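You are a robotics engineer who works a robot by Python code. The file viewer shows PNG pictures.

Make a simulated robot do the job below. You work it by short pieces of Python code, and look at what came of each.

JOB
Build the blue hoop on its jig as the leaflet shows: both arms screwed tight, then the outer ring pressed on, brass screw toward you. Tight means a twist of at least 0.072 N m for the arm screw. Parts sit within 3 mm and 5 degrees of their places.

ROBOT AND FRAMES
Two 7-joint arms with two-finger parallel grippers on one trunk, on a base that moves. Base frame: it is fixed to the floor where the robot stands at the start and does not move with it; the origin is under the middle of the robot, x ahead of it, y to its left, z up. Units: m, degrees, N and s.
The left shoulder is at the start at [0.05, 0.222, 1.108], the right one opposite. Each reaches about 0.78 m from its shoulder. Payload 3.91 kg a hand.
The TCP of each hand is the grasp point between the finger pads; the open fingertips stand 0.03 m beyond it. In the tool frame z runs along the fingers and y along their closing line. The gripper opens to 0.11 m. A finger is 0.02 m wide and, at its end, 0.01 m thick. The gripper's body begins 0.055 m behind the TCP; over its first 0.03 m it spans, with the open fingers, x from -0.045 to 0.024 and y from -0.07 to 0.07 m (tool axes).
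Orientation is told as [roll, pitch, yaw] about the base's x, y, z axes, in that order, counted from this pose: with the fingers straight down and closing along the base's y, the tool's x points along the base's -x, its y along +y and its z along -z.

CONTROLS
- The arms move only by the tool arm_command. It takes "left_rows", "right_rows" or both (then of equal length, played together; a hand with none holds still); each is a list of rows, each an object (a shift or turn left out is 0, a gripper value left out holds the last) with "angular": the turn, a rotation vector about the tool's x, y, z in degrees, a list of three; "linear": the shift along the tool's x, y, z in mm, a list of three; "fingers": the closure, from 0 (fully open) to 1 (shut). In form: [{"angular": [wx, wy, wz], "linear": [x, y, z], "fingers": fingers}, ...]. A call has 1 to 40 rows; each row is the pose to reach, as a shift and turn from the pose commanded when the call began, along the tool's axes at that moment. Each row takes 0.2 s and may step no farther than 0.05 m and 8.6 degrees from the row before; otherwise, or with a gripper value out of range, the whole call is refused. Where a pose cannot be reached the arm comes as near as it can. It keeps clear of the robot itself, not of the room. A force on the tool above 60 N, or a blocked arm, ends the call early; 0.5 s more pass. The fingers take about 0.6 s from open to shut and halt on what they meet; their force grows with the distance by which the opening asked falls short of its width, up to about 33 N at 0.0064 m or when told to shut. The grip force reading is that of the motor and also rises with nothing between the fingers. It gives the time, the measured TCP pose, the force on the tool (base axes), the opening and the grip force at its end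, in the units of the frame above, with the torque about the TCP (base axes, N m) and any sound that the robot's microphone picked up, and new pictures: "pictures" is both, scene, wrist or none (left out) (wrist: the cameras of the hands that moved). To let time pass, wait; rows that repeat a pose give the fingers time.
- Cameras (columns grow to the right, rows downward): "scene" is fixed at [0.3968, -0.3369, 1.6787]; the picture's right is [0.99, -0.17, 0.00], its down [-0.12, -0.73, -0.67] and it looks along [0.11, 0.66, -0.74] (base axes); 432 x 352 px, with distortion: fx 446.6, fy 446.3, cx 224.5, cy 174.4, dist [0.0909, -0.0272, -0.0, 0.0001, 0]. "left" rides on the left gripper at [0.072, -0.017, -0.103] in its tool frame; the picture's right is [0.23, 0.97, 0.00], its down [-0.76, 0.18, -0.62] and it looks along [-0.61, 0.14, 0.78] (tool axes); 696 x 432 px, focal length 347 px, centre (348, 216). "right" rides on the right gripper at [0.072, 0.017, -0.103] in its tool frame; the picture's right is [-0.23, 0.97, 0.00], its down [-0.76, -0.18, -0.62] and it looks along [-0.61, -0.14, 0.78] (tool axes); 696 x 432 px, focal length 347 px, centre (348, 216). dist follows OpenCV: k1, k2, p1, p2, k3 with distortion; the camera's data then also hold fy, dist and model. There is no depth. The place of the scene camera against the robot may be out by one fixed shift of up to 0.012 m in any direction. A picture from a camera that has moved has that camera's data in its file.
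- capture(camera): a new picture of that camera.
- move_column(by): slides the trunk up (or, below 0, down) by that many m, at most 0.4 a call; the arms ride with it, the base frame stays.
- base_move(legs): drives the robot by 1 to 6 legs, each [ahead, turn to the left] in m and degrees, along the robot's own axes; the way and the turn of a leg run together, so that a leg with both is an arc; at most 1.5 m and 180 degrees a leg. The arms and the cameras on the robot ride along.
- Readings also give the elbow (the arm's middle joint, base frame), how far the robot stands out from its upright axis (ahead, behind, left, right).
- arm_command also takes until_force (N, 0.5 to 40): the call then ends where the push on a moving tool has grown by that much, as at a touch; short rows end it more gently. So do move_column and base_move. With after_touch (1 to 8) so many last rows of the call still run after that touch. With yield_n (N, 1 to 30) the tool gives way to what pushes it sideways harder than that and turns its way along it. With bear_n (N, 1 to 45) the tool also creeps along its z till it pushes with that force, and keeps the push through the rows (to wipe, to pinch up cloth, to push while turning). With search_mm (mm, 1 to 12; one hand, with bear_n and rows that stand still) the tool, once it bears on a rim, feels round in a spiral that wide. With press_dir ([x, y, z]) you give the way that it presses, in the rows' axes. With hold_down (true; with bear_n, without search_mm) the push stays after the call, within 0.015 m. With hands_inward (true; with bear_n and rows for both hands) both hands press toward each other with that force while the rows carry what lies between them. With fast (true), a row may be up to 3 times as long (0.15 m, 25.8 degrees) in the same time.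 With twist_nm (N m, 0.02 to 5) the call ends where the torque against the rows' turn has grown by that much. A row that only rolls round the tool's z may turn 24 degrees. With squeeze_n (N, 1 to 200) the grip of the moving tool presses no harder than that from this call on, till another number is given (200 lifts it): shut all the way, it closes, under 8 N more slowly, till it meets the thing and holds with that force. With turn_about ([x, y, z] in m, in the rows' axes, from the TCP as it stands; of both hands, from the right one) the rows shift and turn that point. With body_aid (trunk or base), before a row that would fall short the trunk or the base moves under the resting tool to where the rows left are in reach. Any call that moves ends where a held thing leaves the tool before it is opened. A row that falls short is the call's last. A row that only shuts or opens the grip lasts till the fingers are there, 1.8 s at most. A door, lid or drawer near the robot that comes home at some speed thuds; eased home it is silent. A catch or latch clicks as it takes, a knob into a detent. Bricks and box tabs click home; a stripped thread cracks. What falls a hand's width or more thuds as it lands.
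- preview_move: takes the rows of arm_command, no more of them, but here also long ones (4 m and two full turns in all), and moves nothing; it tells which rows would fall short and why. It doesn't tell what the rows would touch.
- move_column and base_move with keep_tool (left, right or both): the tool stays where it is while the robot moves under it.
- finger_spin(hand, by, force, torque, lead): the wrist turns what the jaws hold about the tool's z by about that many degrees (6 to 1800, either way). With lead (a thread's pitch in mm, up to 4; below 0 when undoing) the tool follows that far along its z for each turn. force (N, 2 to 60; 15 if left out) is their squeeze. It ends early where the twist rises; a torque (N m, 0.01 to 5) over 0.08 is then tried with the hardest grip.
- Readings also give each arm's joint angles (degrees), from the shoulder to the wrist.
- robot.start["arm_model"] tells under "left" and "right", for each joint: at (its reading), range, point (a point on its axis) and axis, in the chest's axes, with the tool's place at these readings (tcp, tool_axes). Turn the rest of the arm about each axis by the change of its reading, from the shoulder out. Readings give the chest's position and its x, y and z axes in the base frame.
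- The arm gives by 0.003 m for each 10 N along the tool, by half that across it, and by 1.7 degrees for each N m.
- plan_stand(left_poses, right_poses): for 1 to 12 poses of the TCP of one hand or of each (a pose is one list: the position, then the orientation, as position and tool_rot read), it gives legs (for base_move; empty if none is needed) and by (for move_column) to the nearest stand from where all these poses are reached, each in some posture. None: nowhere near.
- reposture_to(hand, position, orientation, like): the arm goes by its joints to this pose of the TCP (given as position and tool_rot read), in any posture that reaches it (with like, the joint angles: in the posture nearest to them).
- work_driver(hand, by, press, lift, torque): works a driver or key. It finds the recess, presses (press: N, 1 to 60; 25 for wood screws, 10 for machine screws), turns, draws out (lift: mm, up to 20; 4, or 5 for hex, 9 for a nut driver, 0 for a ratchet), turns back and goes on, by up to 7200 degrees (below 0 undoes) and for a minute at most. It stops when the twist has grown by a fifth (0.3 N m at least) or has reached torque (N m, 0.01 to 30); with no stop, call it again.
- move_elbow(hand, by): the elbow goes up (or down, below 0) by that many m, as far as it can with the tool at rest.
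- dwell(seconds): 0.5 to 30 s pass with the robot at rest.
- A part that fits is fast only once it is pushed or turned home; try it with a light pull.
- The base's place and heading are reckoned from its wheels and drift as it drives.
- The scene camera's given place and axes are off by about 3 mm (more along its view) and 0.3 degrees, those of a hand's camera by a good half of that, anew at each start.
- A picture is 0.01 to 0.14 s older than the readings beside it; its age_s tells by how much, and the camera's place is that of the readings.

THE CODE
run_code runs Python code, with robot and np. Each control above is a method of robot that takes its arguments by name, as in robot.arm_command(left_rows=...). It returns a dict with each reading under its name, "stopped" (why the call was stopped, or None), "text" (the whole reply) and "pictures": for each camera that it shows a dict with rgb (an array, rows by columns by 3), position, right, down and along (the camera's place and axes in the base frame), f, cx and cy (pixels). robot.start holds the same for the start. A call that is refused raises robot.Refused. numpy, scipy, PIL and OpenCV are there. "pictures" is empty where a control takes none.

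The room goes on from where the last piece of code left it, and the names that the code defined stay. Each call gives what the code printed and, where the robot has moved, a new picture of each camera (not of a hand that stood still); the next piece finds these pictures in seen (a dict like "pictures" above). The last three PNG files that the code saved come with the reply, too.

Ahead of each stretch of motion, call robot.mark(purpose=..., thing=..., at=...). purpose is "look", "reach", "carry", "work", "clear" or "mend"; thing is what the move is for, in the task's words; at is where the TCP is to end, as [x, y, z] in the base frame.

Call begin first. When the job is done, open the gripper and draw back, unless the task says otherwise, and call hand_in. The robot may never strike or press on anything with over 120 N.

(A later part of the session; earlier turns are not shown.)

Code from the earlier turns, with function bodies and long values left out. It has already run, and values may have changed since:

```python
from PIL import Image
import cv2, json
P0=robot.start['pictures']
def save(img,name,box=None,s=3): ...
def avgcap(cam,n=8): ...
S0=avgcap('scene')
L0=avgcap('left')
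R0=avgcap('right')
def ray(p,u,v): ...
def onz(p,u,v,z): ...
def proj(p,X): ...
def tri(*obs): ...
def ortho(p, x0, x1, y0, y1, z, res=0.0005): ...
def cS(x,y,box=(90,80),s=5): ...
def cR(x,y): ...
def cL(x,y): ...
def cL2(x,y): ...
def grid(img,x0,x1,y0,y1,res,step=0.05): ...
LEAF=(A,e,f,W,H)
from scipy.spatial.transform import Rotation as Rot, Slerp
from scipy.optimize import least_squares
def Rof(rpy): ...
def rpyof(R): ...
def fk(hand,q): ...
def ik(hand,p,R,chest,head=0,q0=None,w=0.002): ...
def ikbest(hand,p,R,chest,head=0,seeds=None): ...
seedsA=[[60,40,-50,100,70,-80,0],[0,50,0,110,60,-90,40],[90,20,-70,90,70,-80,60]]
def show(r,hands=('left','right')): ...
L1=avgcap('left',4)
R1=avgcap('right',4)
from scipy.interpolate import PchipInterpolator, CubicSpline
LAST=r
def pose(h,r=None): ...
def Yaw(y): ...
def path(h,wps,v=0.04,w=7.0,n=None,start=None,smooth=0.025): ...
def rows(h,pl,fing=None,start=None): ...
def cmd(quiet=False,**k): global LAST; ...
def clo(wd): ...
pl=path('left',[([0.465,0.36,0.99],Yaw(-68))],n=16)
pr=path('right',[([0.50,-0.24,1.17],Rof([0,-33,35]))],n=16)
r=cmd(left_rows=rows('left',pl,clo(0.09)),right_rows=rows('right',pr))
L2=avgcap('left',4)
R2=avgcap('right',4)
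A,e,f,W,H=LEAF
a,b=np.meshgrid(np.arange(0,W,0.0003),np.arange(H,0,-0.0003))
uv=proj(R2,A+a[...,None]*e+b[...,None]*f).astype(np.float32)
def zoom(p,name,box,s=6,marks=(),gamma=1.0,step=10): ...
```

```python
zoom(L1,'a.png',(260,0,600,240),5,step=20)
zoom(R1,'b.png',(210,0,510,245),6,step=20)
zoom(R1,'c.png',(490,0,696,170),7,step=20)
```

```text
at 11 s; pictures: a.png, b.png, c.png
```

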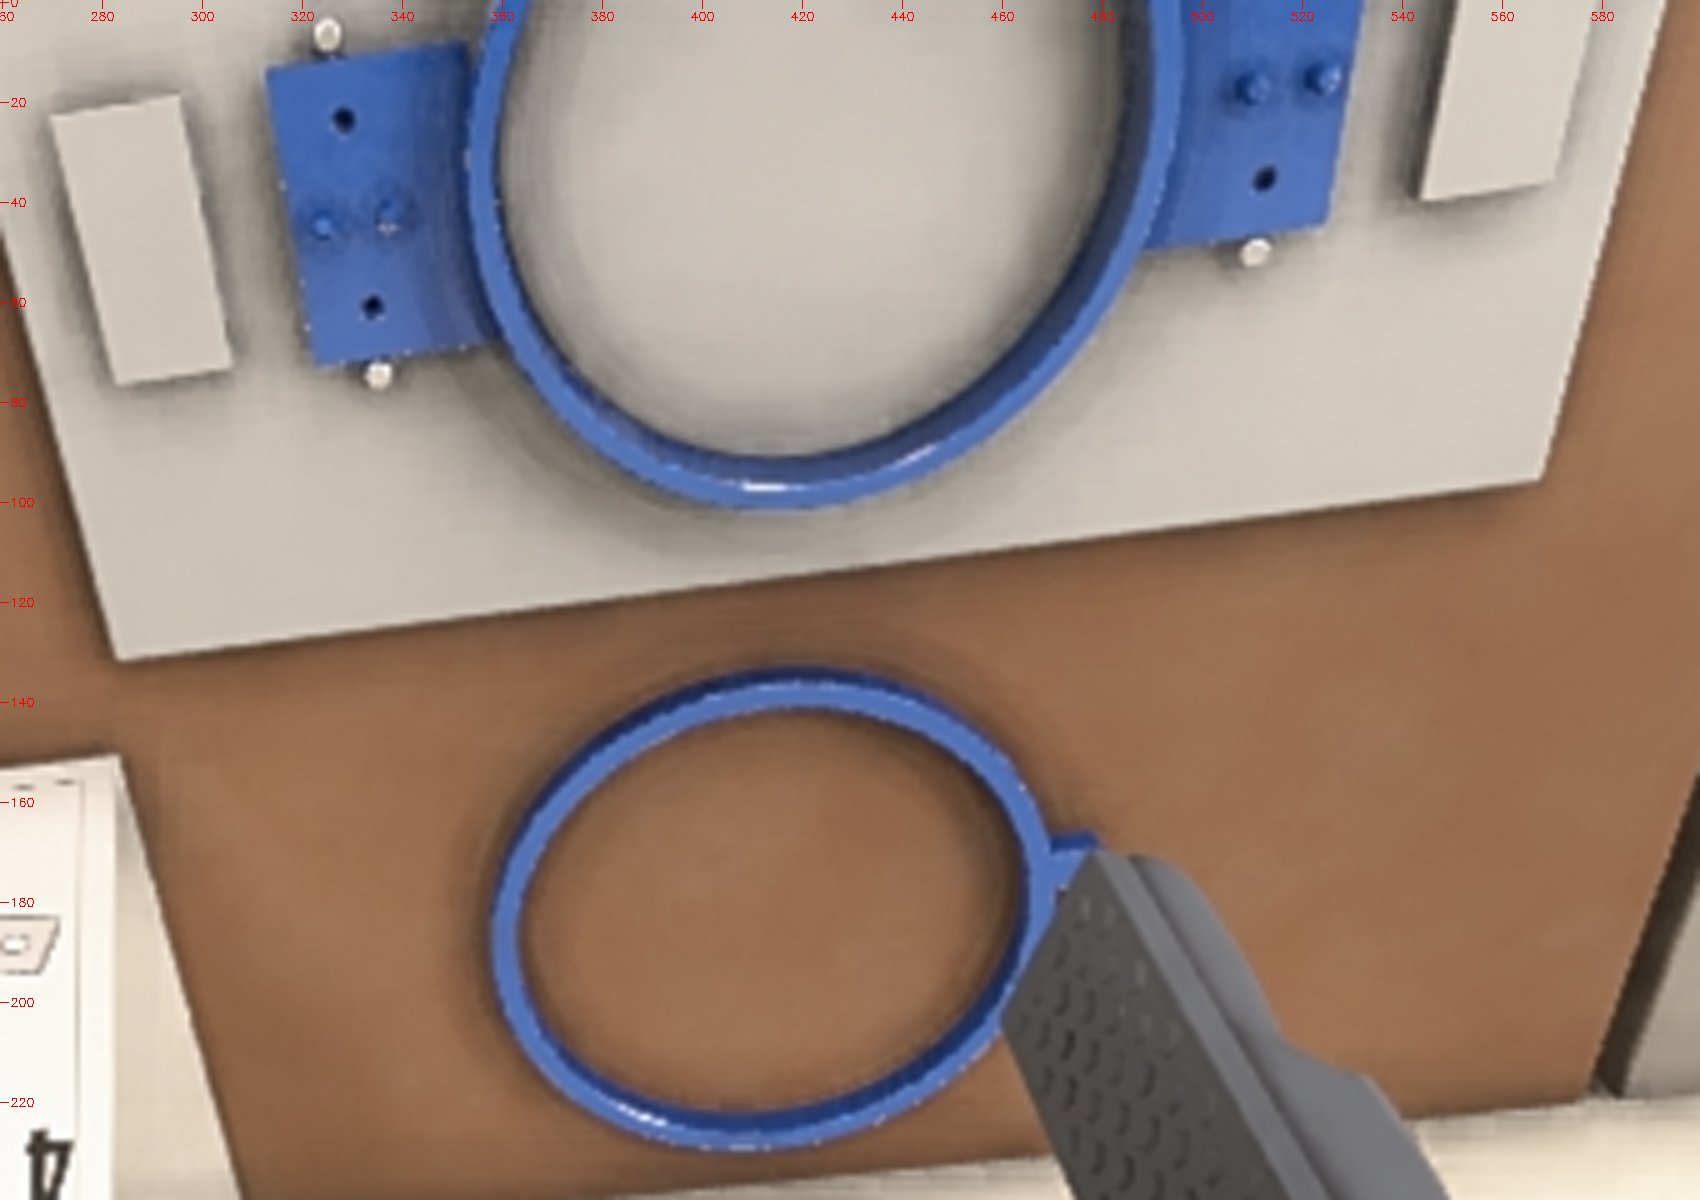

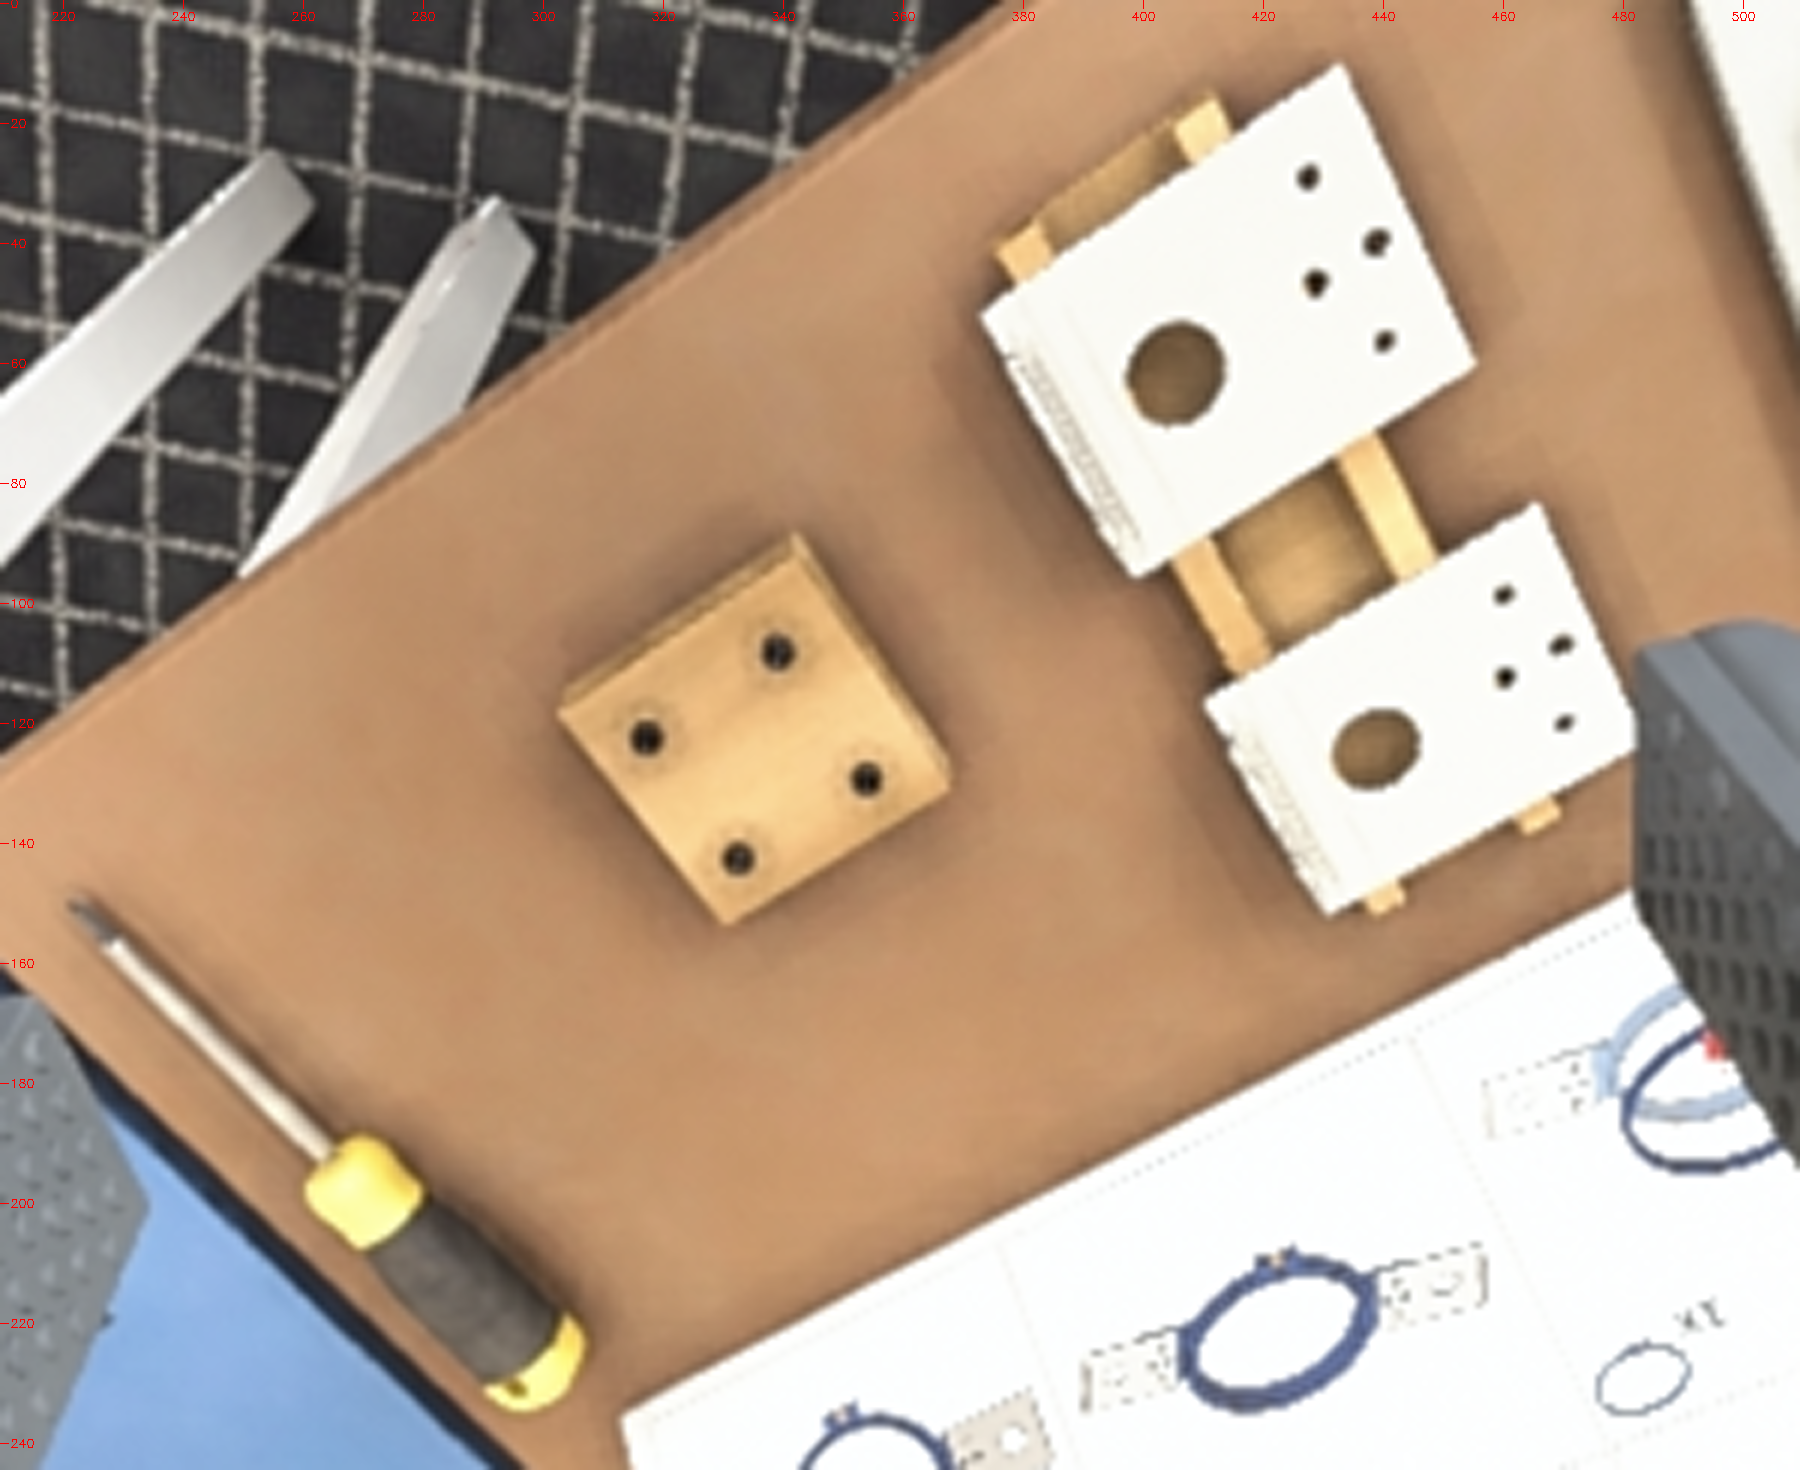

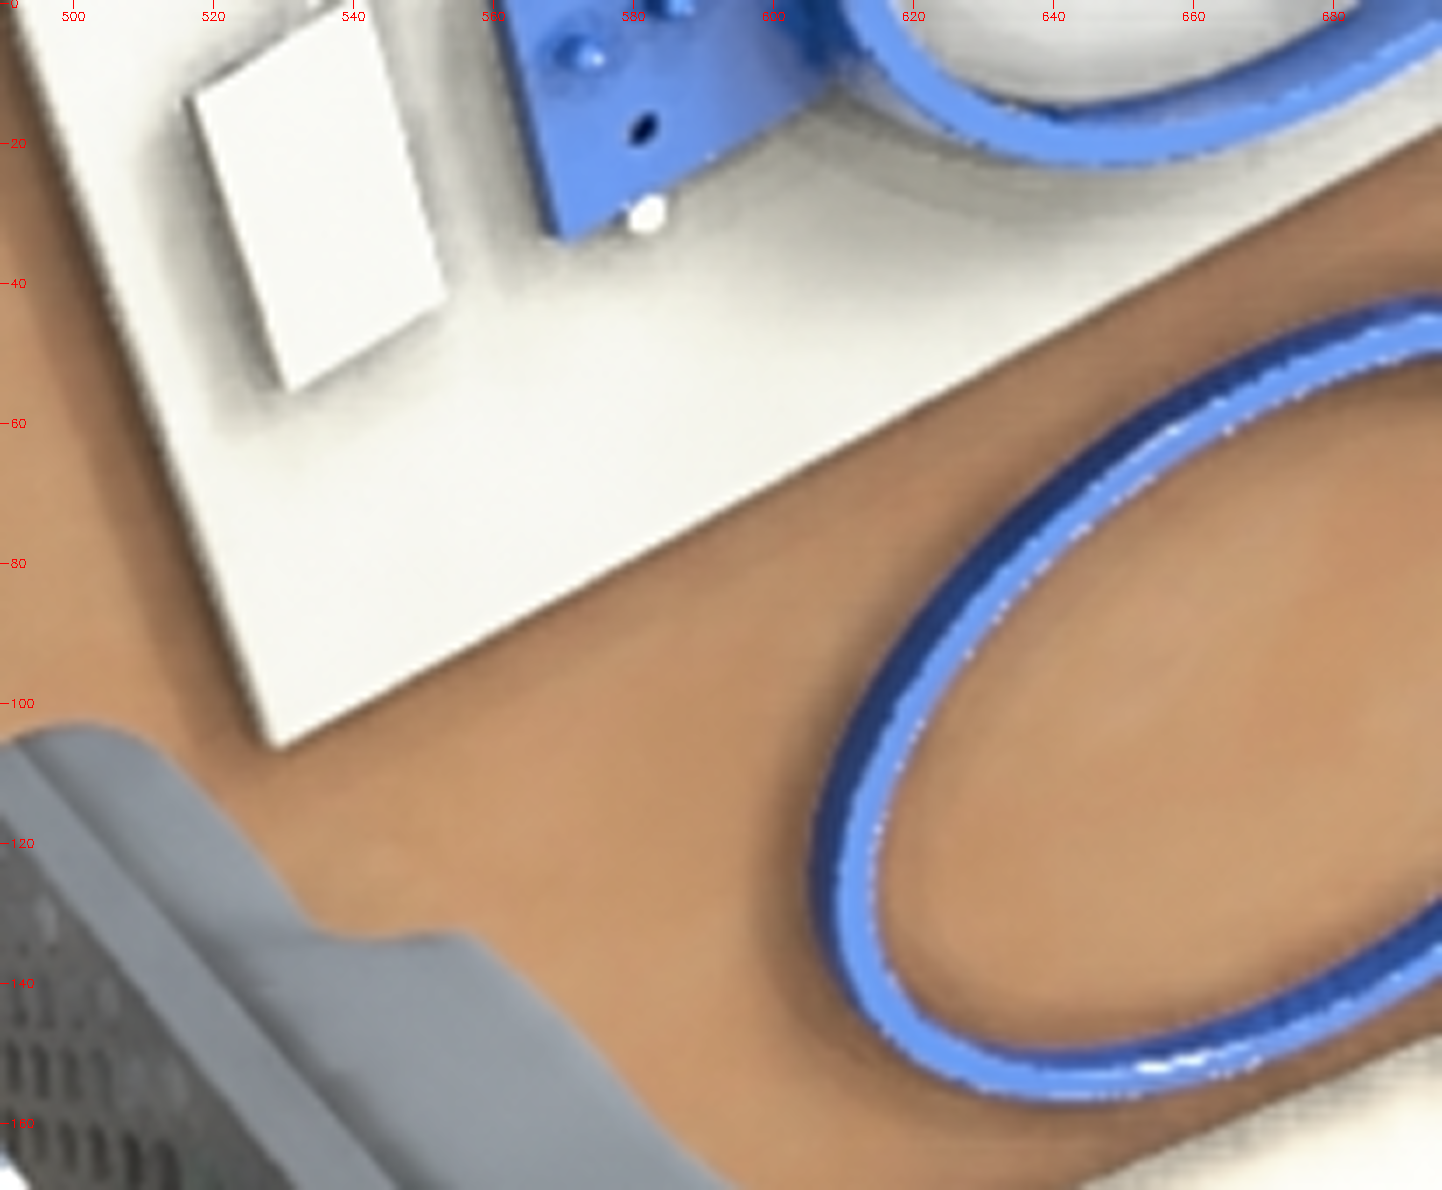

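```python
VIEWS={'S0':(S0,'scene',0),'L0':(L0,'left',1),'R0':(R0,'right',1),'L1':(L1,'left',0),'R1':(R1,'right',0),'L2':(L2,'left',0),'R2':(R2,'right',0)}
OBS=[]
def add(view,box,s,d):
    for k,(x,y) in d.items(): OBS.append((view,k,*cS(x,y,box,s)))
add('S0',(90,80),5,{'jigNR':(418,735),'jigFR':(794,557),'jigFL':(441,134),'hRn':(489,529),'hRf':(560,498),'hLn':(308,282),'hLf':(374,258),'sNR':(846,1156),'sNL':(790,1074),'sFL':(870,1028),'sFR':(929,1106),'a2big':(855,774),'a2f':(838,689),'a2n':(766,725),'a1f':(636,792),'a1n':(558,831),'a1pi':(589,800),'a1po':(606,824),'a1big':(648,882),'a2pi':(795,697),'a2po':(812,720)})
add('R0',(270,0),4,{'jigNR':(1153,296),'hRn':(1523,377),'hRf':(1538,479),'sNR':(465,836),'sNL':(557,788),'sFL':(605,857),'sFR':(516,901),'a2big':(934,829),'tip':(76,918)})
add('L0',(270,40),4.5,{'jigNR':(60,288),'jigFR':(226,900),'jigFL':(1437,764),'hRn':(439,553),'hRf':(455,674),'hLn':(1235,446),'hLf':(1207,580),'bRni':(302,541),'bRno':(197,553),'bRfo':(241,729),'bRfi':(334,715),'bLfi':(1340,590),'bLfo':(1445,578),'jRn':(427,493),'jRf':(458,715),'jLf':(1197,626),'tRn':(378,520),'tRf':(407,713),'tLf':(1256,607)})
add('L0',(0,30),2.5,{'sNR':(197,371),'sNL':(269,360),'a2big':(568,489),'a2f':(652,507),'a2n':(630,453),'a1f':(586,345),'a1pi':(585,308),'a2pi':(652,479),'a2po':(628,483)})
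add('L2',(290,0),9,{'hRn':(492,91),'hRf':(1024,236),'pRi':(792,67),'pRo':(733,299),'jRn':(261,42),'jRf':(1224,302),'tRn':(289,291),'tRf':(1103,503),'bRni':(268,578),'bRno':(205,938),'bRfo':(879,1093),'bRfi':(989,758)})
add('L2',(210,170),7,{'a1n':(252,177),'a1f':(554,233),'a1pi':(409,164),'a1po':(399,252),'a1big':(378,440),'a2n':(1056,326),'a2f':(1330,377),'a2pi':(1210,314),'a2po':(1179,395),'a2big':(1114,565),'a1cif':(691,166),'a1cof':(600,624),'a1con':(119,549),'a2cin':(970,222),'a2cif':(1478,316),'a2con':(838,664),'a2cof':(1279,738)})
add('L1',(0,0),7,{'sNR':(94,262),'sNL':(318,227),'sFL':(473,482),'sFR':(261,516),'a1big':(986,113),'a1po':(1191,81),'a1pi':(1281,66),'a1f':(1292,211),'a2n':(1453,634),'a2pi':(1530,736),'a2po':(1452,745),'a1cif':(1418,305),'a1cof':(925,380),'a2con':(1033,600),'a2cin':(1503,531),'a2cif':(1640,908),'wFL':(632,556),'wFR':(259,612),'wNL':(362,98)})
add('L1',(260,0),5,{'hRn':(344,119),'hRf':(373,306),'hLf':(1265,179),'pRo':(322,226),'pRi':(388,217),'jRn':(327,35),'jRf':(378,375),'jLf':(1254,252),'tRn':(267,70),'tRf':(314,365),'tLf':(1326,223),'bRni':(179,95),'bRno':(51,117),'bRfo':(116,385),'bRfi':(233,366),'bLfi':(1424,200),'bLfo':(1553,180),'jigFR':(118,660),'jigFL':(1542,479),'leafL':(118,755)})
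add('R1',(210,0),6,{'sNR':(647,737),'sNL':(778,652),'sFL':(866,778),'sFR':(738,858),'a1n':(1308,177),'a1pi':(1377,242),'a1po':(1316,283),'a1f':(1384,341),'a1big':(1176,374),'a2n':(1504,595),'a2pi':(1561,645),'a2po':(1506,677),'a2f':(1564,722),'a2big':(1376,749),'a1cin':(1341,62),'a1cif':(1478,366),'a1cof':(1137,580),'a1con':(980,316),'a2cin':(1536,502),'a2con':(1203,703),'a2cof':(1329,916),'tip':(68,903),'wFL':(950,792),'wFR':(725,926),'wNL':(794,555),'wNR':(557,713)})
add('R1',(490,0),7,{'hRf':(644,129),'jRf':(647,213),'tRf':(566,243),'bRno':(195,95),'bRfo':(288,393),'bRfi':(447,300),'jigFR':(277,749)})
def adj(p,dc,dv=None,odo=None):
    q={k:v for k,v in p.items() if k not in('f32',)}
    M=np.array([p['right'],p['down'],p['along']]).T
    U,_,Vt=np.linalg.svd(M);M=U@Vt
    pos=np.array(p['position'])+M@dc[:3];M=M@Rot.from_rotvec(dc[3:6]).as_matrix()
    if dv is not None:
        pos=pos+dv[:3];M=Rot.from_rotvec(dv[3:6]).as_matrix()@M
    if odo is not None:
        Rz=Rot.from_rotvec([0,0,odo[2]]).as_matrix();pos=Rz@pos+[odo[0],odo[1],0];M=Rz@M
    q['position']=pos;q['right'],q['down'],q['along']=M.T
    return q
CAL={c:np.zeros(6) for c in('scene','left','right')};PT={};VW={}
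def BA(verbose=True,extra=None):
    global CAL,PT,VW,ODO
    from collections import Counter
    cnt=Counter(o[1] for o in OBS);names=[k for k in cnt if cnt[k]>1];ob=[o for o in OBS if cnt[o[1]]>1]
    vn=list(VIEWS);cams=['scene','left','right']
    X0=[PT[k] if k in PT else tri(*[(VIEWS[o[0]][0],o[2],o[3]) for o in ob if o[1]==k])[0] for k in names]
    idx={v:[i for i,o in enumerate(ob) if o[0]==v] for v in vn};pi=np.array([names.index(o[1]) for o in ob]);uv=np.array([o[2:4] for o in ob])
    sc=np.r_[[0.008]*3,[0.01]*3,[0.0017]*3,[0.0035]*3,[0.0017]*3,[0.0035]*3,0.006,0.006,0.015,np.tile([0.0004]*3+[0.0012]*3,len(vn))]
    n=len(sc)
    def views(x):
        y=x[:n]*sc
        return {v:adj(VIEWS[v][0],y[6*cams.index(VIEWS[v][1]):][:6],y[21+6*i:27+6*i],y[18:21] if VIEWS[v][2] else None) for i,v in enumerate(vn)}
    def f(x):
        V=views(x);X=x[n:].reshape(-1,3)/1000;e=np.zeros_like(uv)
        for v in vn:
            if idx[v]: e[idx[v]]=proj(V[v],X[pi[idx[v]]])-uv[idx[v]]
        ex=extra(dict(zip(names,X)),x[:n]*sc) if extra else []
        return np.r_[e.ravel()/0.3,x[:n],ex]
    s=least_squares(f,np.r_[np.zeros(n),np.ravel(X0)*1000],loss='soft_l1',f_scale=2.5)
    y=s.x[:n]*sc;CAL={c:y[6*i:6*i+6] for i,c in enumerate(cams)};ODO=y[18:21]
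    PT=dict(zip(names,s.x[n:].reshape(-1,3)/1000));VW=views(s.x)
    e=f(s.x)[:2*len(ob)].reshape(-1,2)*0.3
    if verbose:
        print('rms',np.sqrt((e**2).mean()),'odo',ODO)
        for c in cams: print(c,CAL[c][:3]*1000,np.degrees(CAL[c][3:]))
        for i,v in enumerate(vn): print('  ',v,np.round(y[21+6*i:24+6*i]*1000,2),np.round(np.degrees(y[24+6*i:27+6*i]),2))
        for o,ee in zip(ob,e):
            if np.abs(ee).max()>0.9: print('bad',o[:2],ee)
BA()
for k in sorted(PT): print(k,PT[k])
```

```text
rms 0.16614653310280503 odo [0.002  0.0009 0.0015]
scene [5.2232 1.645  4.1884] [ 0.0903  0.3758 -0.1446]
left [-0.5571 -0.8254 -2.6149] [-0.0124 -0.0798  0.1346]
right [0.7011 0.5073 1.884 ] [-0.1979  0.0861  0.0417]
   S0 [ 0.01  0.   -0.01] [ 0.   -0.01 -0.  ]
   L0 [ 0.2  -0.06 -0.1 ] [ 0.02 -0.01  0.01]
   R0 [-0.19  0.07  0.19] [0.01 0.02 0.02]
   L1 [-0.29  0.02  0.31] [-0.01  0.02 -0.  ]
   R1 [ 0.29 -0.04 -0.25] [-0.01 -0.05 -0.02]
   L2 [-0.02  0.02 -0.13] [-0.02 -0.01 -0.02]
   R2 [-0.  0.  0.] [ 0. -0. -0.]
a1big [0.4845 0.1827 0.8334]
a1cif [0.4966 0.2504 0.8341]
a1cof [0.5295 0.1682 0.8336]
a1con [0.4627 0.1409 0.8334]
a1f [0.4872 0.2301 0.8334]
a1n [0.4499 0.2152 0.8335]
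a1pi [0.466  0.2293 0.8338]
a1po [0.4715 0.2153 0.8337]
a2big [0.5866 0.2233 0.833 ]
a2cif [0.5976 0.2917 0.8352]
a2cin [0.5316 0.2639 0.8333]
a2cof [0.6316 0.2085 0.8338]
a2con [0.5648 0.1813 0.8326]
a2f [0.5891 0.2707 0.8335]
a2n [0.552  0.2559 0.8336]
a2pi [0.5683 0.2696 0.8332]
a2po [0.5735 0.2559 0.8338]
bLfi [0.3946 0.6367 0.8395]
bLfo [0.3838 0.6614 0.8413]
bRfi [0.499  0.3752 0.839 ]
bRfo [0.5098 0.3481 0.8393]
bRni [0.4438 0.3536 0.8398]
bRno [0.4548 0.3262 0.8389]
hLf [0.3995 0.5982 0.8404]
hLn [0.362  0.583  0.8407]
hRf [0.4765 0.4055 0.8396]
hRn [0.4393 0.3906 0.8395]
jLf [0.4142 0.6046 0.8393]
jRf [0.4923 0.4106 0.8368]
jRn [0.4243 0.3833 0.8363]
jigFL [0.4459 0.7093 0.8321]
jigFR [0.5869 0.3574 0.8301]
jigNR [0.3931 0.2808 0.8284]
pRi [0.455  0.4046 0.8465]
pRo [0.461  0.3904 0.8436]
sFL [0.5628 0.0944 0.8425]
sFR [0.5778 0.0573 0.8425]
sNL [0.5257 0.0797 0.8426]
sNR [0.5405 0.0426 0.8424]
tLf [0.4045 0.6171 0.8398]
tRf [0.4933 0.3951 0.8397]
tRn [0.4343 0.3715 0.8386]
tip [ 0.559  -0.1258  0.8275]
wFL [0.573  0.1144 0.8361]
wFR [0.5986 0.0484 0.8378]
wNL [0.5053 0.0884 0.8377]
at 11 s; pictures: none, as the robot has not moved
```

```python
def toolcam(p,r,h):
    tp,tR=pose(h,r);q=dict(p)
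    q['position']=tR.T@(p['position']-tp)
    for k in('right','down','along'): q[k]=tR.T@p[k]
    return q
TC=toolcam(L2,LAST,'left');print({k:TC[k] for k in('position','right','down','along')})
TCa=adj(TC,CAL['left'])
def tips(c,w): return [tuple(proj(c,[x,y*w/2,0.03])) for x in(-.01,.01) for y in(-1,1)]
print(tips(TC,0.0901),tips(TCa,0.0901))
zoom(L2,'a.png',(170,100,270,210),9,tips(TCa,0.0901))
zoom(L2,'b.png',(420,150,520,250),9,tips(TCa,0.0901))
zoom(L0,'c.png',(440,150,540,250),9,tips(TCa,0.1101))
```

```text
{'position': array([ 0.0717, -0.0164, -0.1056]), 'right': array([0.2273, 0.9738, 0.0011]), 'down': array([-0.7613,  0.1783, -0.6235]), 'along': array([-0.6073,  0.1409,  0.7819])}
[(np.float64(241.8991648536549), np.float64(153.28719258511995)), (np.float64(435.36321226027775), np.float64(192.0531891410466)), (np.float64(243.9680604023065), np.float64(109.94818728094185)), (np.float64(452.70419458555915), np.float64(155.42446896728893))] [(np.float64(245.32749488791384), np.float64(156.40592605748097)), (np.float64(435.6196407706889), np.float64(193.87581268315407)), (np.float64(247.51256770746033), np.float64(114.12215130671713)), (np.float64(452.5812272051195), np.float64(157.97397038130725))]
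at 11 s; pictures: a.png, b.png, c.png
```

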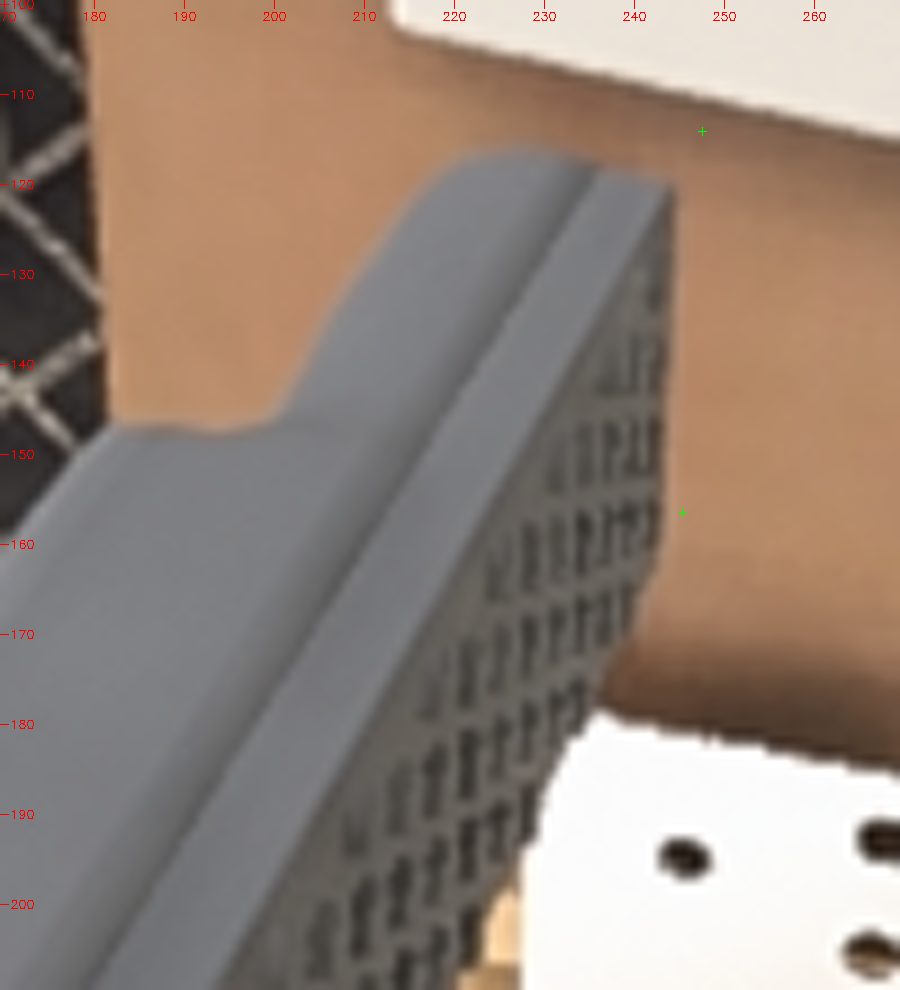

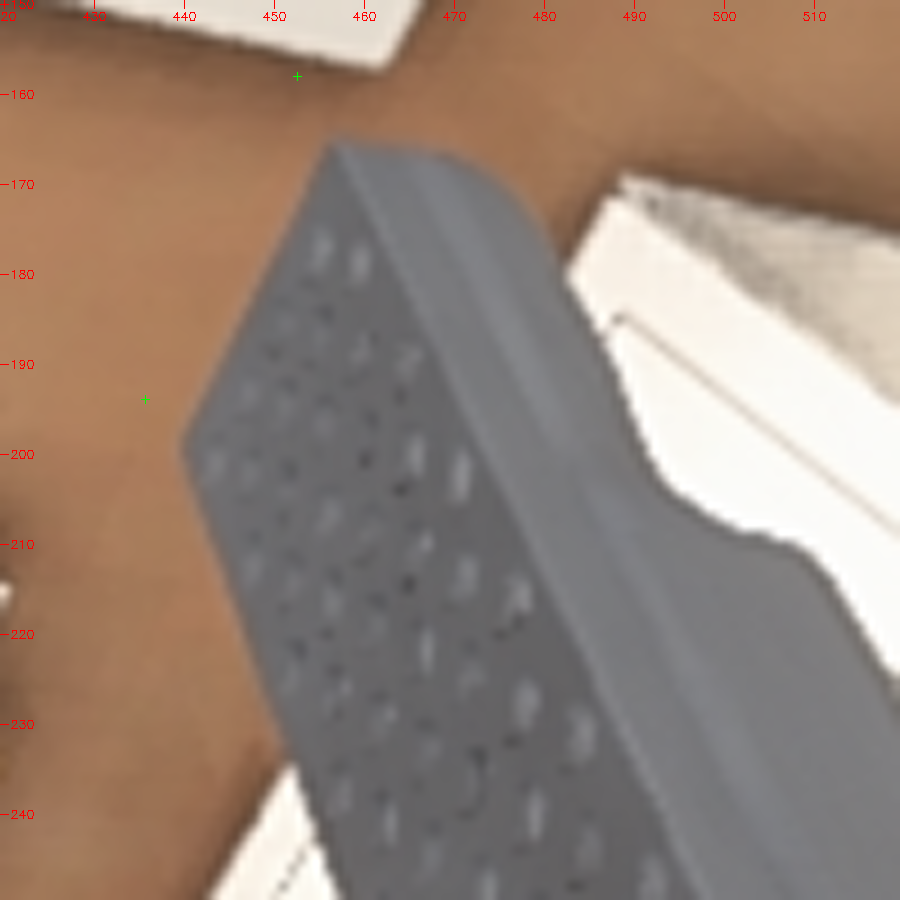

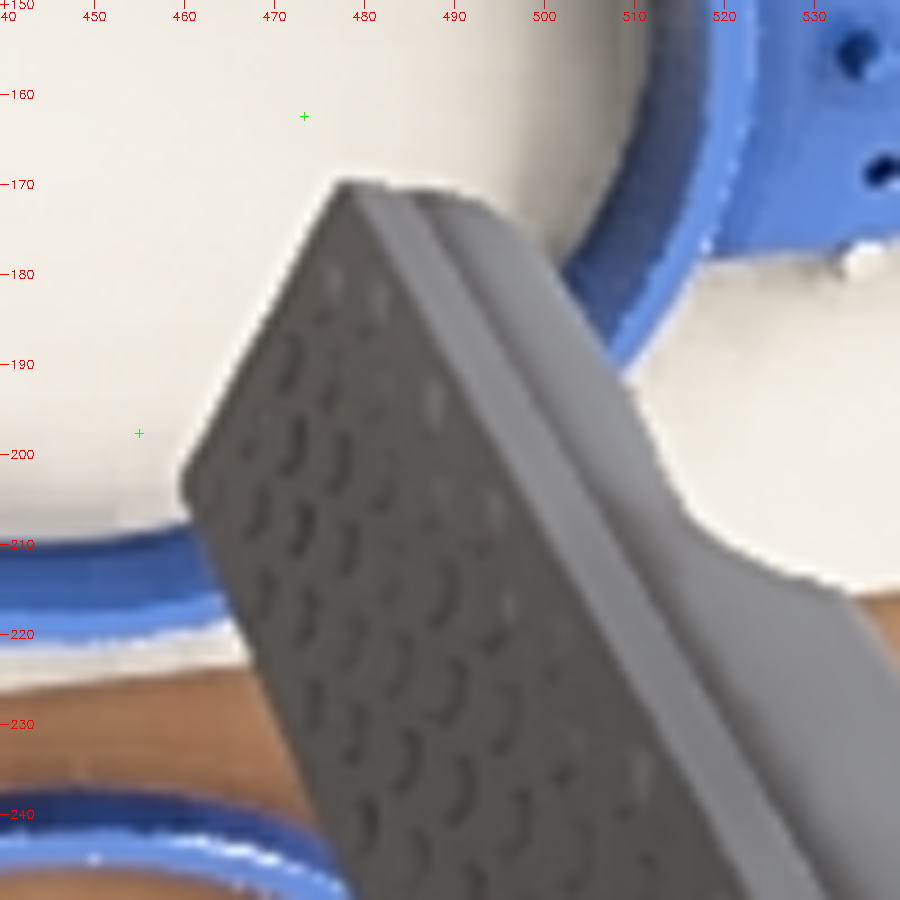

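```python
for i in range(2):
    r=robot.capture(camera='left');print(r.keys());print(r['text']);print({k:v for k,v in r['pictures']['left'].items() if k!='rgb'})
print(L2['position'],L0['position'],P0['left']['position'],L1['position'])
NOM=dict(TC);NOM['position']=np.array([0.072,-0.017,-0.103])
fo=[(0.0901,1,-1,244.5,120),(0.0901,-1,-1,242.8,162),(0.0901,1,1,456.3,164.6),(0.0901,-1,1,439.7,199),(0.1101,1,1,477.5,169.5),(0.1101,-1,1,459.5,203)]
for c in (NOM,adj(NOM,CAL['left'])):
    def f(x): return np.concatenate([proj(c,[x[0]+sx*x[1],x[2]+sy*(w/2+x[4]),x[3]])-[u,v] for w,sx,sy,u,v in fo]+[[x[4]*3000]])
    s=least_squares(f,[0,0.01,0,0.03,0]);print(s.x,s.fun)
```

```text
dict_keys(['stopped', 'text', 'taken', 'pictures'])
taken
{'position': array([0.422 , 0.4193, 1.0954]), 'right': array([0.8157, 0.5784, 0.0023]), 'down': array([ 0.4507, -0.6383,  0.6241]), 'along': array([ 0.3624, -0.508 , -0.7814]), 'f': 346.9, 'cx': 348.0, 'cy': 216.0, 'age_s': 0.042}
dict_keys(['stopped', 'text', 'taken', 'pictures'])
taken
{'position': array([0.422 , 0.4193, 1.0954]), 'right': array([0.8157, 0.5784, 0.0023]), 'down': array([ 0.4507, -0.6383,  0.6241]), 'along': array([ 0.3624, -0.508 , -0.7814]), 'f': 346.9, 'cx': 348.0, 'cy': 216.0, 'age_s': 0.042}
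[0.422  0.4193 1.0954] [0.2369 0.3194 1.2113] [0.2369 0.3194 1.2113] [0.3648 0.3955 1.2794]
[-0.0012  0.0095  0.0008  0.0282  0.    ] [ 0.3224 -0.2784 -0.0404 -1.2066  0.0433  0.3938 -0.329   0.6141  0.1329
  0.0505 -0.1965  0.5497  0.0096]
[ 0.0008  0.0095 -0.0004  0.0266  0.    ] [ 0.1826  0.0871 -0.0442 -0.8505  0.0256  0.1942 -0.2542  0.4706  0.1465
 -0.202  -0.0971  0.3588  0.0122]
at 11 s; pictures: none, as the robot has not moved
```

```python
for h,p,rr in (('left',L0,robot.start),('right',R0,robot.start),('left',L2,LAST),('right',R2,LAST),('left',L1,{'left_position':[0.4355,0.4139,1.1753],'left_tool_rot':[-0.1,0.1,1.0]}),('right',R1,{'right_position':[0.409,0.1169,1.2373],'right_tool_rot':[0,0,1.1]})):
    t=toolcam(p,rr,h);print(h,t['position'],t['right'],t['down'],t['along'])
print(LAST['text'])
for h in('left','right'):
    a,b,_=fk(h,LAST[h+'_joint angles']);C=np.array(LAST['chest axes']).T
    print(C@a+LAST['chest position'],rpyof(C@b))
```

```text
left [ 0.0729 -0.0172 -0.1041] [ 0.2274  0.9738 -0.0013] [-0.7619  0.177  -0.6231] [-0.6066  0.1427  0.7822]
right [ 0.0727  0.017  -0.1033] [-0.2269  0.9739 -0.    ] [-0.762  -0.1775 -0.6229] [-0.6066 -0.1413  0.7824]
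left [ 0.0717 -0.0164 -0.1056] [0.2273 0.9738 0.0011] [-0.7613  0.1783 -0.6235] [-0.6073  0.1409  0.7819]
right [ 0.0729  0.0168 -0.1029] [-0.2291  0.9734  0.0013] [-0.7617 -0.1785 -0.6228] [-0.606  -0.1437  0.7823]
left [ 0.0712 -0.0173 -0.1039] [ 0.229   0.9733 -0.0003] [-0.7606  0.1787 -0.6242] [-0.6076  0.1432  0.7812]
right [ 0.0726  0.0165 -0.1028] [-0.2269  0.9738  0.0005] [-0.7632 -0.1775 -0.6213] [-0.605  -0.1414  0.7836]
t: 10.5
left_position: [0.4646, 0.3592, 0.9899]
left_tool_rot: [0.2, 0.0, -67.8]
left_force: [-0.3, -1.0, 0.8]
left_wrist_torque: [0.03, 0.02, 0.0]
left_width: 0.0901
left_gripper_force: 0.0
left_joint angles: [-34.8, 121.2, 25.5, 127.7, 103.1, -64.5, -18.2]
left_elbow: [0.2793, 0.5475, 1.301]
right_position: [0.4989, -0.2401, 1.1688]
right_tool_rot: [0.0, -32.9, 35.5]
right_force: [0.0, 0.2, 0.1]
right_wrist_torque: [0.02, 0.01, -0.01]
right_width: 0.1098
right_gripper_force: 0.0
right_joint angles: [37.2, 78.3, 3.3, 123.8, -78.1, 96.4, -172.7]
right_elbow: [0.246, -0.4386, 1.1458]
left joints allow a turn about the tool's z of: [150.0, -200.0]
right joints allow a turn about the tool's z of: [350.0, 0.0]
trunk travel left (down, up): [-0.42, 0.062]
robot x, y, heading: [0.1332, 0.0744, 1.4]
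stands out: [0.416, 0.293, 0.547, 0.582]
chest position: [0.1331, 0.0704, 1.1776]
chest axes: [[0.9998, 0.0214, 0.0001], [-0.0214, 0.9998, 0.0], [-0.0001, 0.0, 1.0]]
[0.4656 0.3591 0.9908] [  0.1448  -0.0991 -67.7519]
[ 0.4999 -0.24    1.1686] [  0.0434 -32.8806  35.3556]
at 11 s; pictures: none, as the robot has not moved
```

```python
def mount(h):
    s=1 if h=='left' else -1
    rt=np.array([s*0.2272,0.9738,0]);rt/=np.linalg.norm(rt);al=np.array([-0.6066,s*0.1415,0.7823]);al-=rt*(al@rt);al/=np.linalg.norm(al)
    return np.array([0.0724,-s*0.0169,-0.1030]),np.array([rt,np.cross(al,rt),al]).T
def campose(p,h):
    mp,mR=mount(h);M=np.array([p['right'],p['down'],p['along']]).T;U,_,Vt=np.linalg.svd(M);M=U@Vt
    R=M@mR.T;return p['position']-R@mp,R
def pose(h,r=None):
    if r is not None: return np.array(r[h+'_position'],float),Rof(r[h+'_tool_rot'])
    return campose(robot.capture(camera=h)['pictures'][h],h)
def pp(h):
    p,R=pose(h);print(h,'pose',p,np.round(rpyof(R),2));return p,R
def look(h,name=None,n=4):
    p=avgcap(h,n)
    if name: VIEWS[name]=(p,h,0)
    return adj(p,CAL[h])
TH=np.radians(21.8);U=np.array([np.cos(TH),np.sin(TH),0]);V=np.array([-np.sin(TH),np.cos(TH),0]);Z=np.array([0,0,1.])
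c1=(PT['a1n']+PT['a1f'])/2
for xy in [(790,325),(790,372),(740,545),(740,590)]:
    X=onz(VW['L2'],*cS(*xy,(210,170),7),0.8315);print((X-c1)@U,(X-c1)@V)
pp('left')
g1=c1-0.032*V
tgt=np.r_[g1[:2],0.895]
st=pose('left');pl=path('left',[(tgt,Yaw(-68.2))],start=st)
print(len(pl),robot.preview_move(left_rows=rows('left',pl,start=st))['text'])
robot.mark(purpose='reach',thing='first arm',at=[float(g1[0]),float(g1[1]),0.856])
r=cmd(left_rows=rows('left',pl,start=st));print(tgt);pp('left')
L3=look('left','L3')
zoom(L3,'a.png',(200,0,560,270),4,[proj(L3,PT[k]) for k in PT if k[:2] in('a1','a2')],step=20)
```

```text
0.05403096867052647 -0.009908781075479673
0.05562333463797465 -0.018314702552341876
0.05460637923114532 -0.05339426117638493
0.05626005517394857 -0.06278016722230922
left pose [0.4653 0.3587 0.9925] [  0.15  -0.05 -67.8 ]
7 left hand would fall short: row 6, 7 (row 6: joint 1, 2 at its end (1 is at the shoulder); short by 0.017 m and 0.0 degrees; another posture of the arm reaches the last pose; with body_aid the robot looks for a place from which the rows are in reach)
t 12.2 stopped None
left p [0.4769, 0.2236, 0.9099] rot [0.0, 0.0, -68.1] F [-0.2, -0.2, -1.0] T [0.0, 0.01, 0.0] w 0.0901 gf 0.0 q [-66.5, 146.7, 46.0, 122.4, 91.7, -54.2, 11.4]
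  > left hand out of reach, approached as far as the arm can: row 6 (row 6: joint 1, 2 at its end (1 is at the shoulder); short by 0.017 m and 0.0 degrees)
  > left joints allow a turn about the tool's z of: [180.0, -160.0]
[0.4805 0.1929 0.895 ]
left pose [0.4781 0.2239 0.9124] [ -0.07  -0.11 -68.12]
at 12 s; pictures: scene, left, a.png
```

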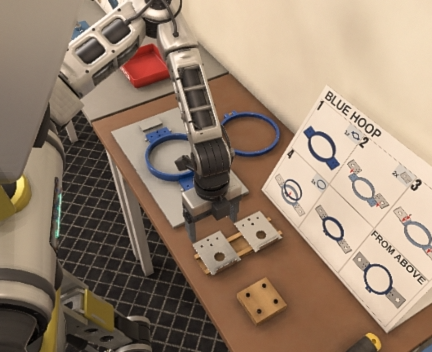

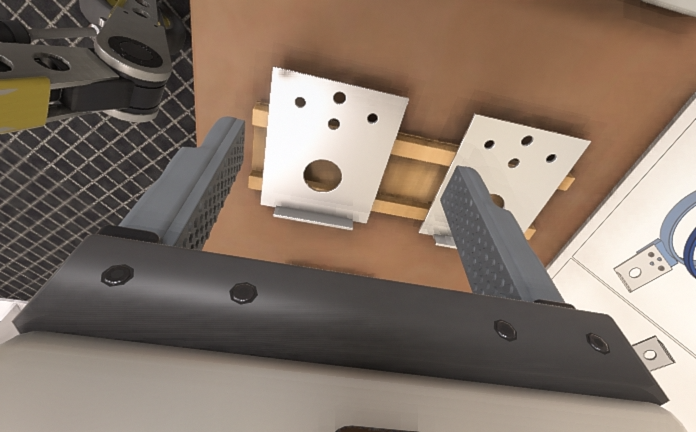

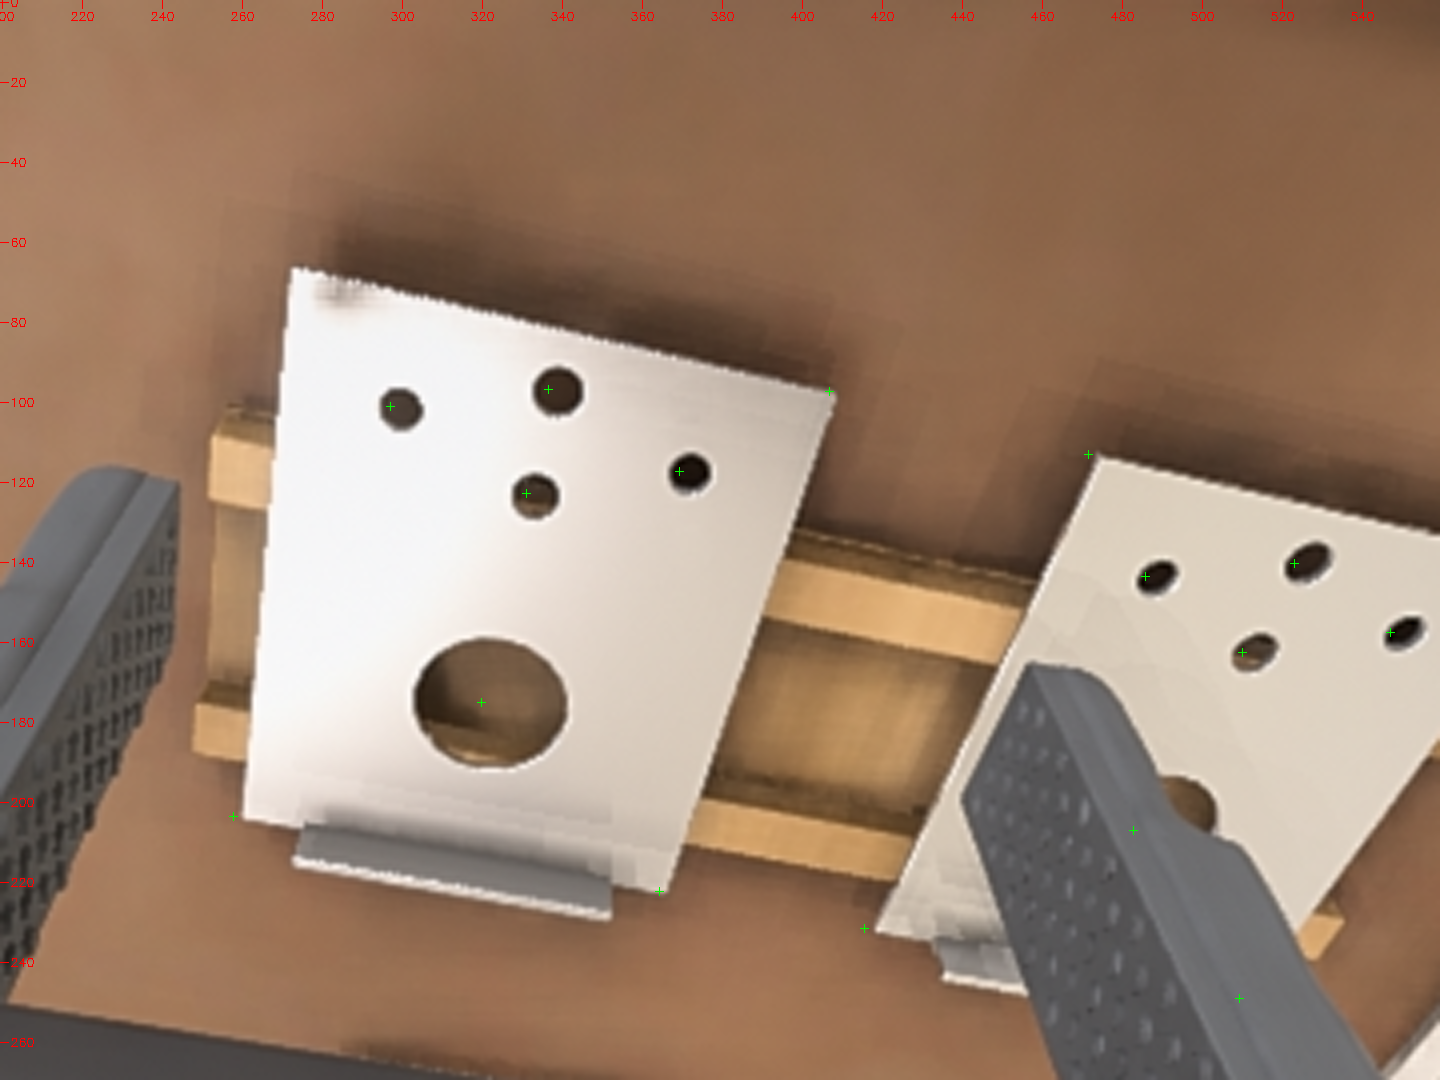

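```python
def chest():
    return np.array(LAST['chest position']),np.array(LAST['chest axes']).T
def jpath(h,q0,q1,n=11):
    c,C=chest()
    for t in np.linspace(0,1,n):
        q=np.array(q0)*(1-t)+np.array(q1)*t;a,b,pts=fk(h,q);p=C@a+c;R=C@b
        low=min((p+R@[0,s*0.055,0.03])[2] for s in(-1,1))
        print(round(t,1),np.round(p,3),np.round(rpyof(R)),'low',round(low,3),'elbow',np.round(C@pts[3]+c,2))
c,C=chest()
g1=c1-0.035*V
q1,e,a,el,mg=ikbest('left',np.r_[g1[:2],0.92],Yaw(-68.2),c,1.2,seedsA);print(q1,e,mg)
jpath('left',LAST['left_joint angles'],q1)
```

```text
[  86.1571   38.0944 -100.1122  119.6273   81.1079  -80.7041   13.1228] 1.3517412922689884e-06 24.37266077458972
0.0 [0.477 0.224 0.912] [  0.  -0. -68.] low 0.882 elbow [0.41 0.45 1.27]
0.1 [0.509 0.337 0.944] [  9.   3. -53.] low 0.906 elbow [0.36 0.5  1.3 ]
0.2 [0.502 0.424 0.968] [ 12.   2. -38.] low 0.926 elbow [0.29 0.54 1.31]
0.3 [0.478 0.474 0.967] [ 10.  -1. -26.] low 0.927 elbow [0.23 0.57 1.29]
0.4 [0.457 0.482 0.945] [  4.  -4. -19.] low 0.911 elbow [0.2  0.59 1.24]
0.5 [0.451 0.452 0.916] [ -5.  -6. -16.] low 0.882 elbow [0.19 0.59 1.19]
0.6 [0.459 0.393 0.896] [-12.  -7. -20.] low 0.855 elbow [0.21 0.59 1.13]
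0.7 [0.47  0.322 0.891] [-17.  -9. -28.] low 0.847 elbow [0.25 0.57 1.1 ]
0.8 [0.476 0.256 0.898] [-16. -10. -41.] low 0.855 elbow [0.31 0.55 1.09]
0.9 [0.477 0.209 0.909] [-10.  -7. -55.] low 0.87 elbow [0.37 0.51 1.11]
1.0 [0.482 0.19  0.92 ] [  0.  -0. -68.] low 0.89 elbow [0.42 0.47 1.16]
at 12 s; pictures: none, as the robot has not moved
```

```python
def go(h,wps,fing=None,v=0.04,w=7.0,n=None,check=True,tail=0,**k):
    st=pose(h);pl=path(h,wps,v=v,w=w,n=n,start=st)
    if callable(fing): fing=[fing(i,len(pl)) for i in range(len(pl))]
    rw=rows(h,pl,fing,start=st);rw+= [dict(rw[-1]) for i in range(tail)]
    if check:
        t=robot.preview_move(**{h+'_rows':rw})['text']
        if 'every row' not in t: raise RuntimeError(t)
    r=cmd(**{h+'_rows':rw},**k);p,R=pp(h)
    print('   err mm',np.round((p-wps[-1][0])*1000,1),'deg',np.round(np.degrees(Rot.from_matrix(R@wps[-1][1].T).as_rotvec()),2))
    return r
robot.mark(purpose='mend',thing='left arm posture, for the first arm',at=[float(g1[0]),float(g1[1]),0.97])
go('left',[([0.476,0.245,0.975],Yaw(-68.2))])
q1,e,a,el,mg=ikbest('left',np.r_[g1[:2],0.97],Yaw(-68.2),c,1.2,seedsA);print(q1,e,mg)
jpath('left',LAST['left_joint angles'],q1,6)
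r=robot.reposture_to(hand='left',position=[float(g1[0]),float(g1[1]),0.97],orientation=[0,0,-68.2],like=[float(x) for x in q1]);LAST=r;print(r['text']);pp('left')
L4=look('left','L4')
zoom(L4,'a.png',(200,0,560,270),4,[proj(L4,PT[k]) for k in PT if k[:2] in('a1','a2')],step=20)
```

```text
t 13.4 stopped None
left p [0.4763, 0.2425, 0.9733] rot [-0.1, -0.1, -68.2] F [0.1, -0.1, 0.6] T [0.0, -0.02, 0.0] w 0.0901 gf 0.0 q [-56.3, 139.6, 48.0, 125.7, 101.6, -60.9, 3.4]
  > left joints allow a turn about the tool's z of: [170.0, -170.0]
left pose [0.4768 0.2436 0.9735] [ -0.16  -0.17 -68.21]
   err mm [ 0.8 -1.4 -1.5] deg [-0.22  0.08 -0.01]
[  95.752    38.3828 -100.3658  121.2341   90.3541  -81.8709   13.0151] 1.4923468880732274e-06 22.76585904740557
0.0 [0.476 0.244 0.974] [ -0.  -0. -68.] low 0.944 elbow [0.38 0.48 1.3 ]
0.2 [0.488 0.402 1.012] [  7.  -2. -39.] low 0.976 elbow [0.26 0.55 1.31]
0.4 [0.464 0.434 0.985] [ -4. -10. -23.] low 0.952 elbow [0.19 0.59 1.22]
0.6 [0.474 0.348 0.953] [-19. -14. -25.] low 0.909 elbow [0.22 0.58 1.13]
0.8 [0.481 0.233 0.959] [-18. -14. -45.] low 0.915 elbow [0.33 0.54 1.11]
1.0 [0.482 0.19  0.97 ] [  0.  -0. -68.] low 0.94 elbow [0.42 0.47 1.2 ]
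t: 18.9
left_position: [0.4822, 0.1886, 0.9688]
left_tool_rot: [-0.1, 0.0, -68.1]
left_force: [0.1, 0.0, 0.2]
left_wrist_torque: [-0.01, -0.01, 0.0]
left_width: 0.0901
left_gripper_force: 0.0
left_joint angles: [93.5, 38.8, -98.0, 121.4, 89.4, -83.5, 13.0]
left_elbow: [0.42, 0.4678, 1.194]
right_position: [0.4991, -0.24, 1.1689]
right_tool_rot: [0.0, -32.9, 35.4]
right_force: [-0.2, 0.6, -0.1]
right_wrist_torque: [0.0, 0.02, 0.03]
right_width: 0.1098
right_gripper_force: 0.0
right_joint angles: [36.1, 78.0, 4.3, 124.1, -78.4, 96.5, -172.7]
right_elbow: [0.2443, -0.4451, 1.1436]
trunk travel left (down, up): [-0.42, 0.062]
robot x, y, heading: [0.1332, 0.0744, 1.4]
stands out: [0.416, 0.293, 0.455, 0.582]
chest position: [0.1327, 0.0706, 1.1793]
chest axes: [[0.9998, 0.0215, -0.0001], [-0.0215, 0.9998, 0.0001], [0.0001, -0.0001, 1.0]]
left pose [0.4823 0.1887 0.9701] [ -0.16  -0.18 -68.26]
at 19 s; pictures: scene, left, a.png
```

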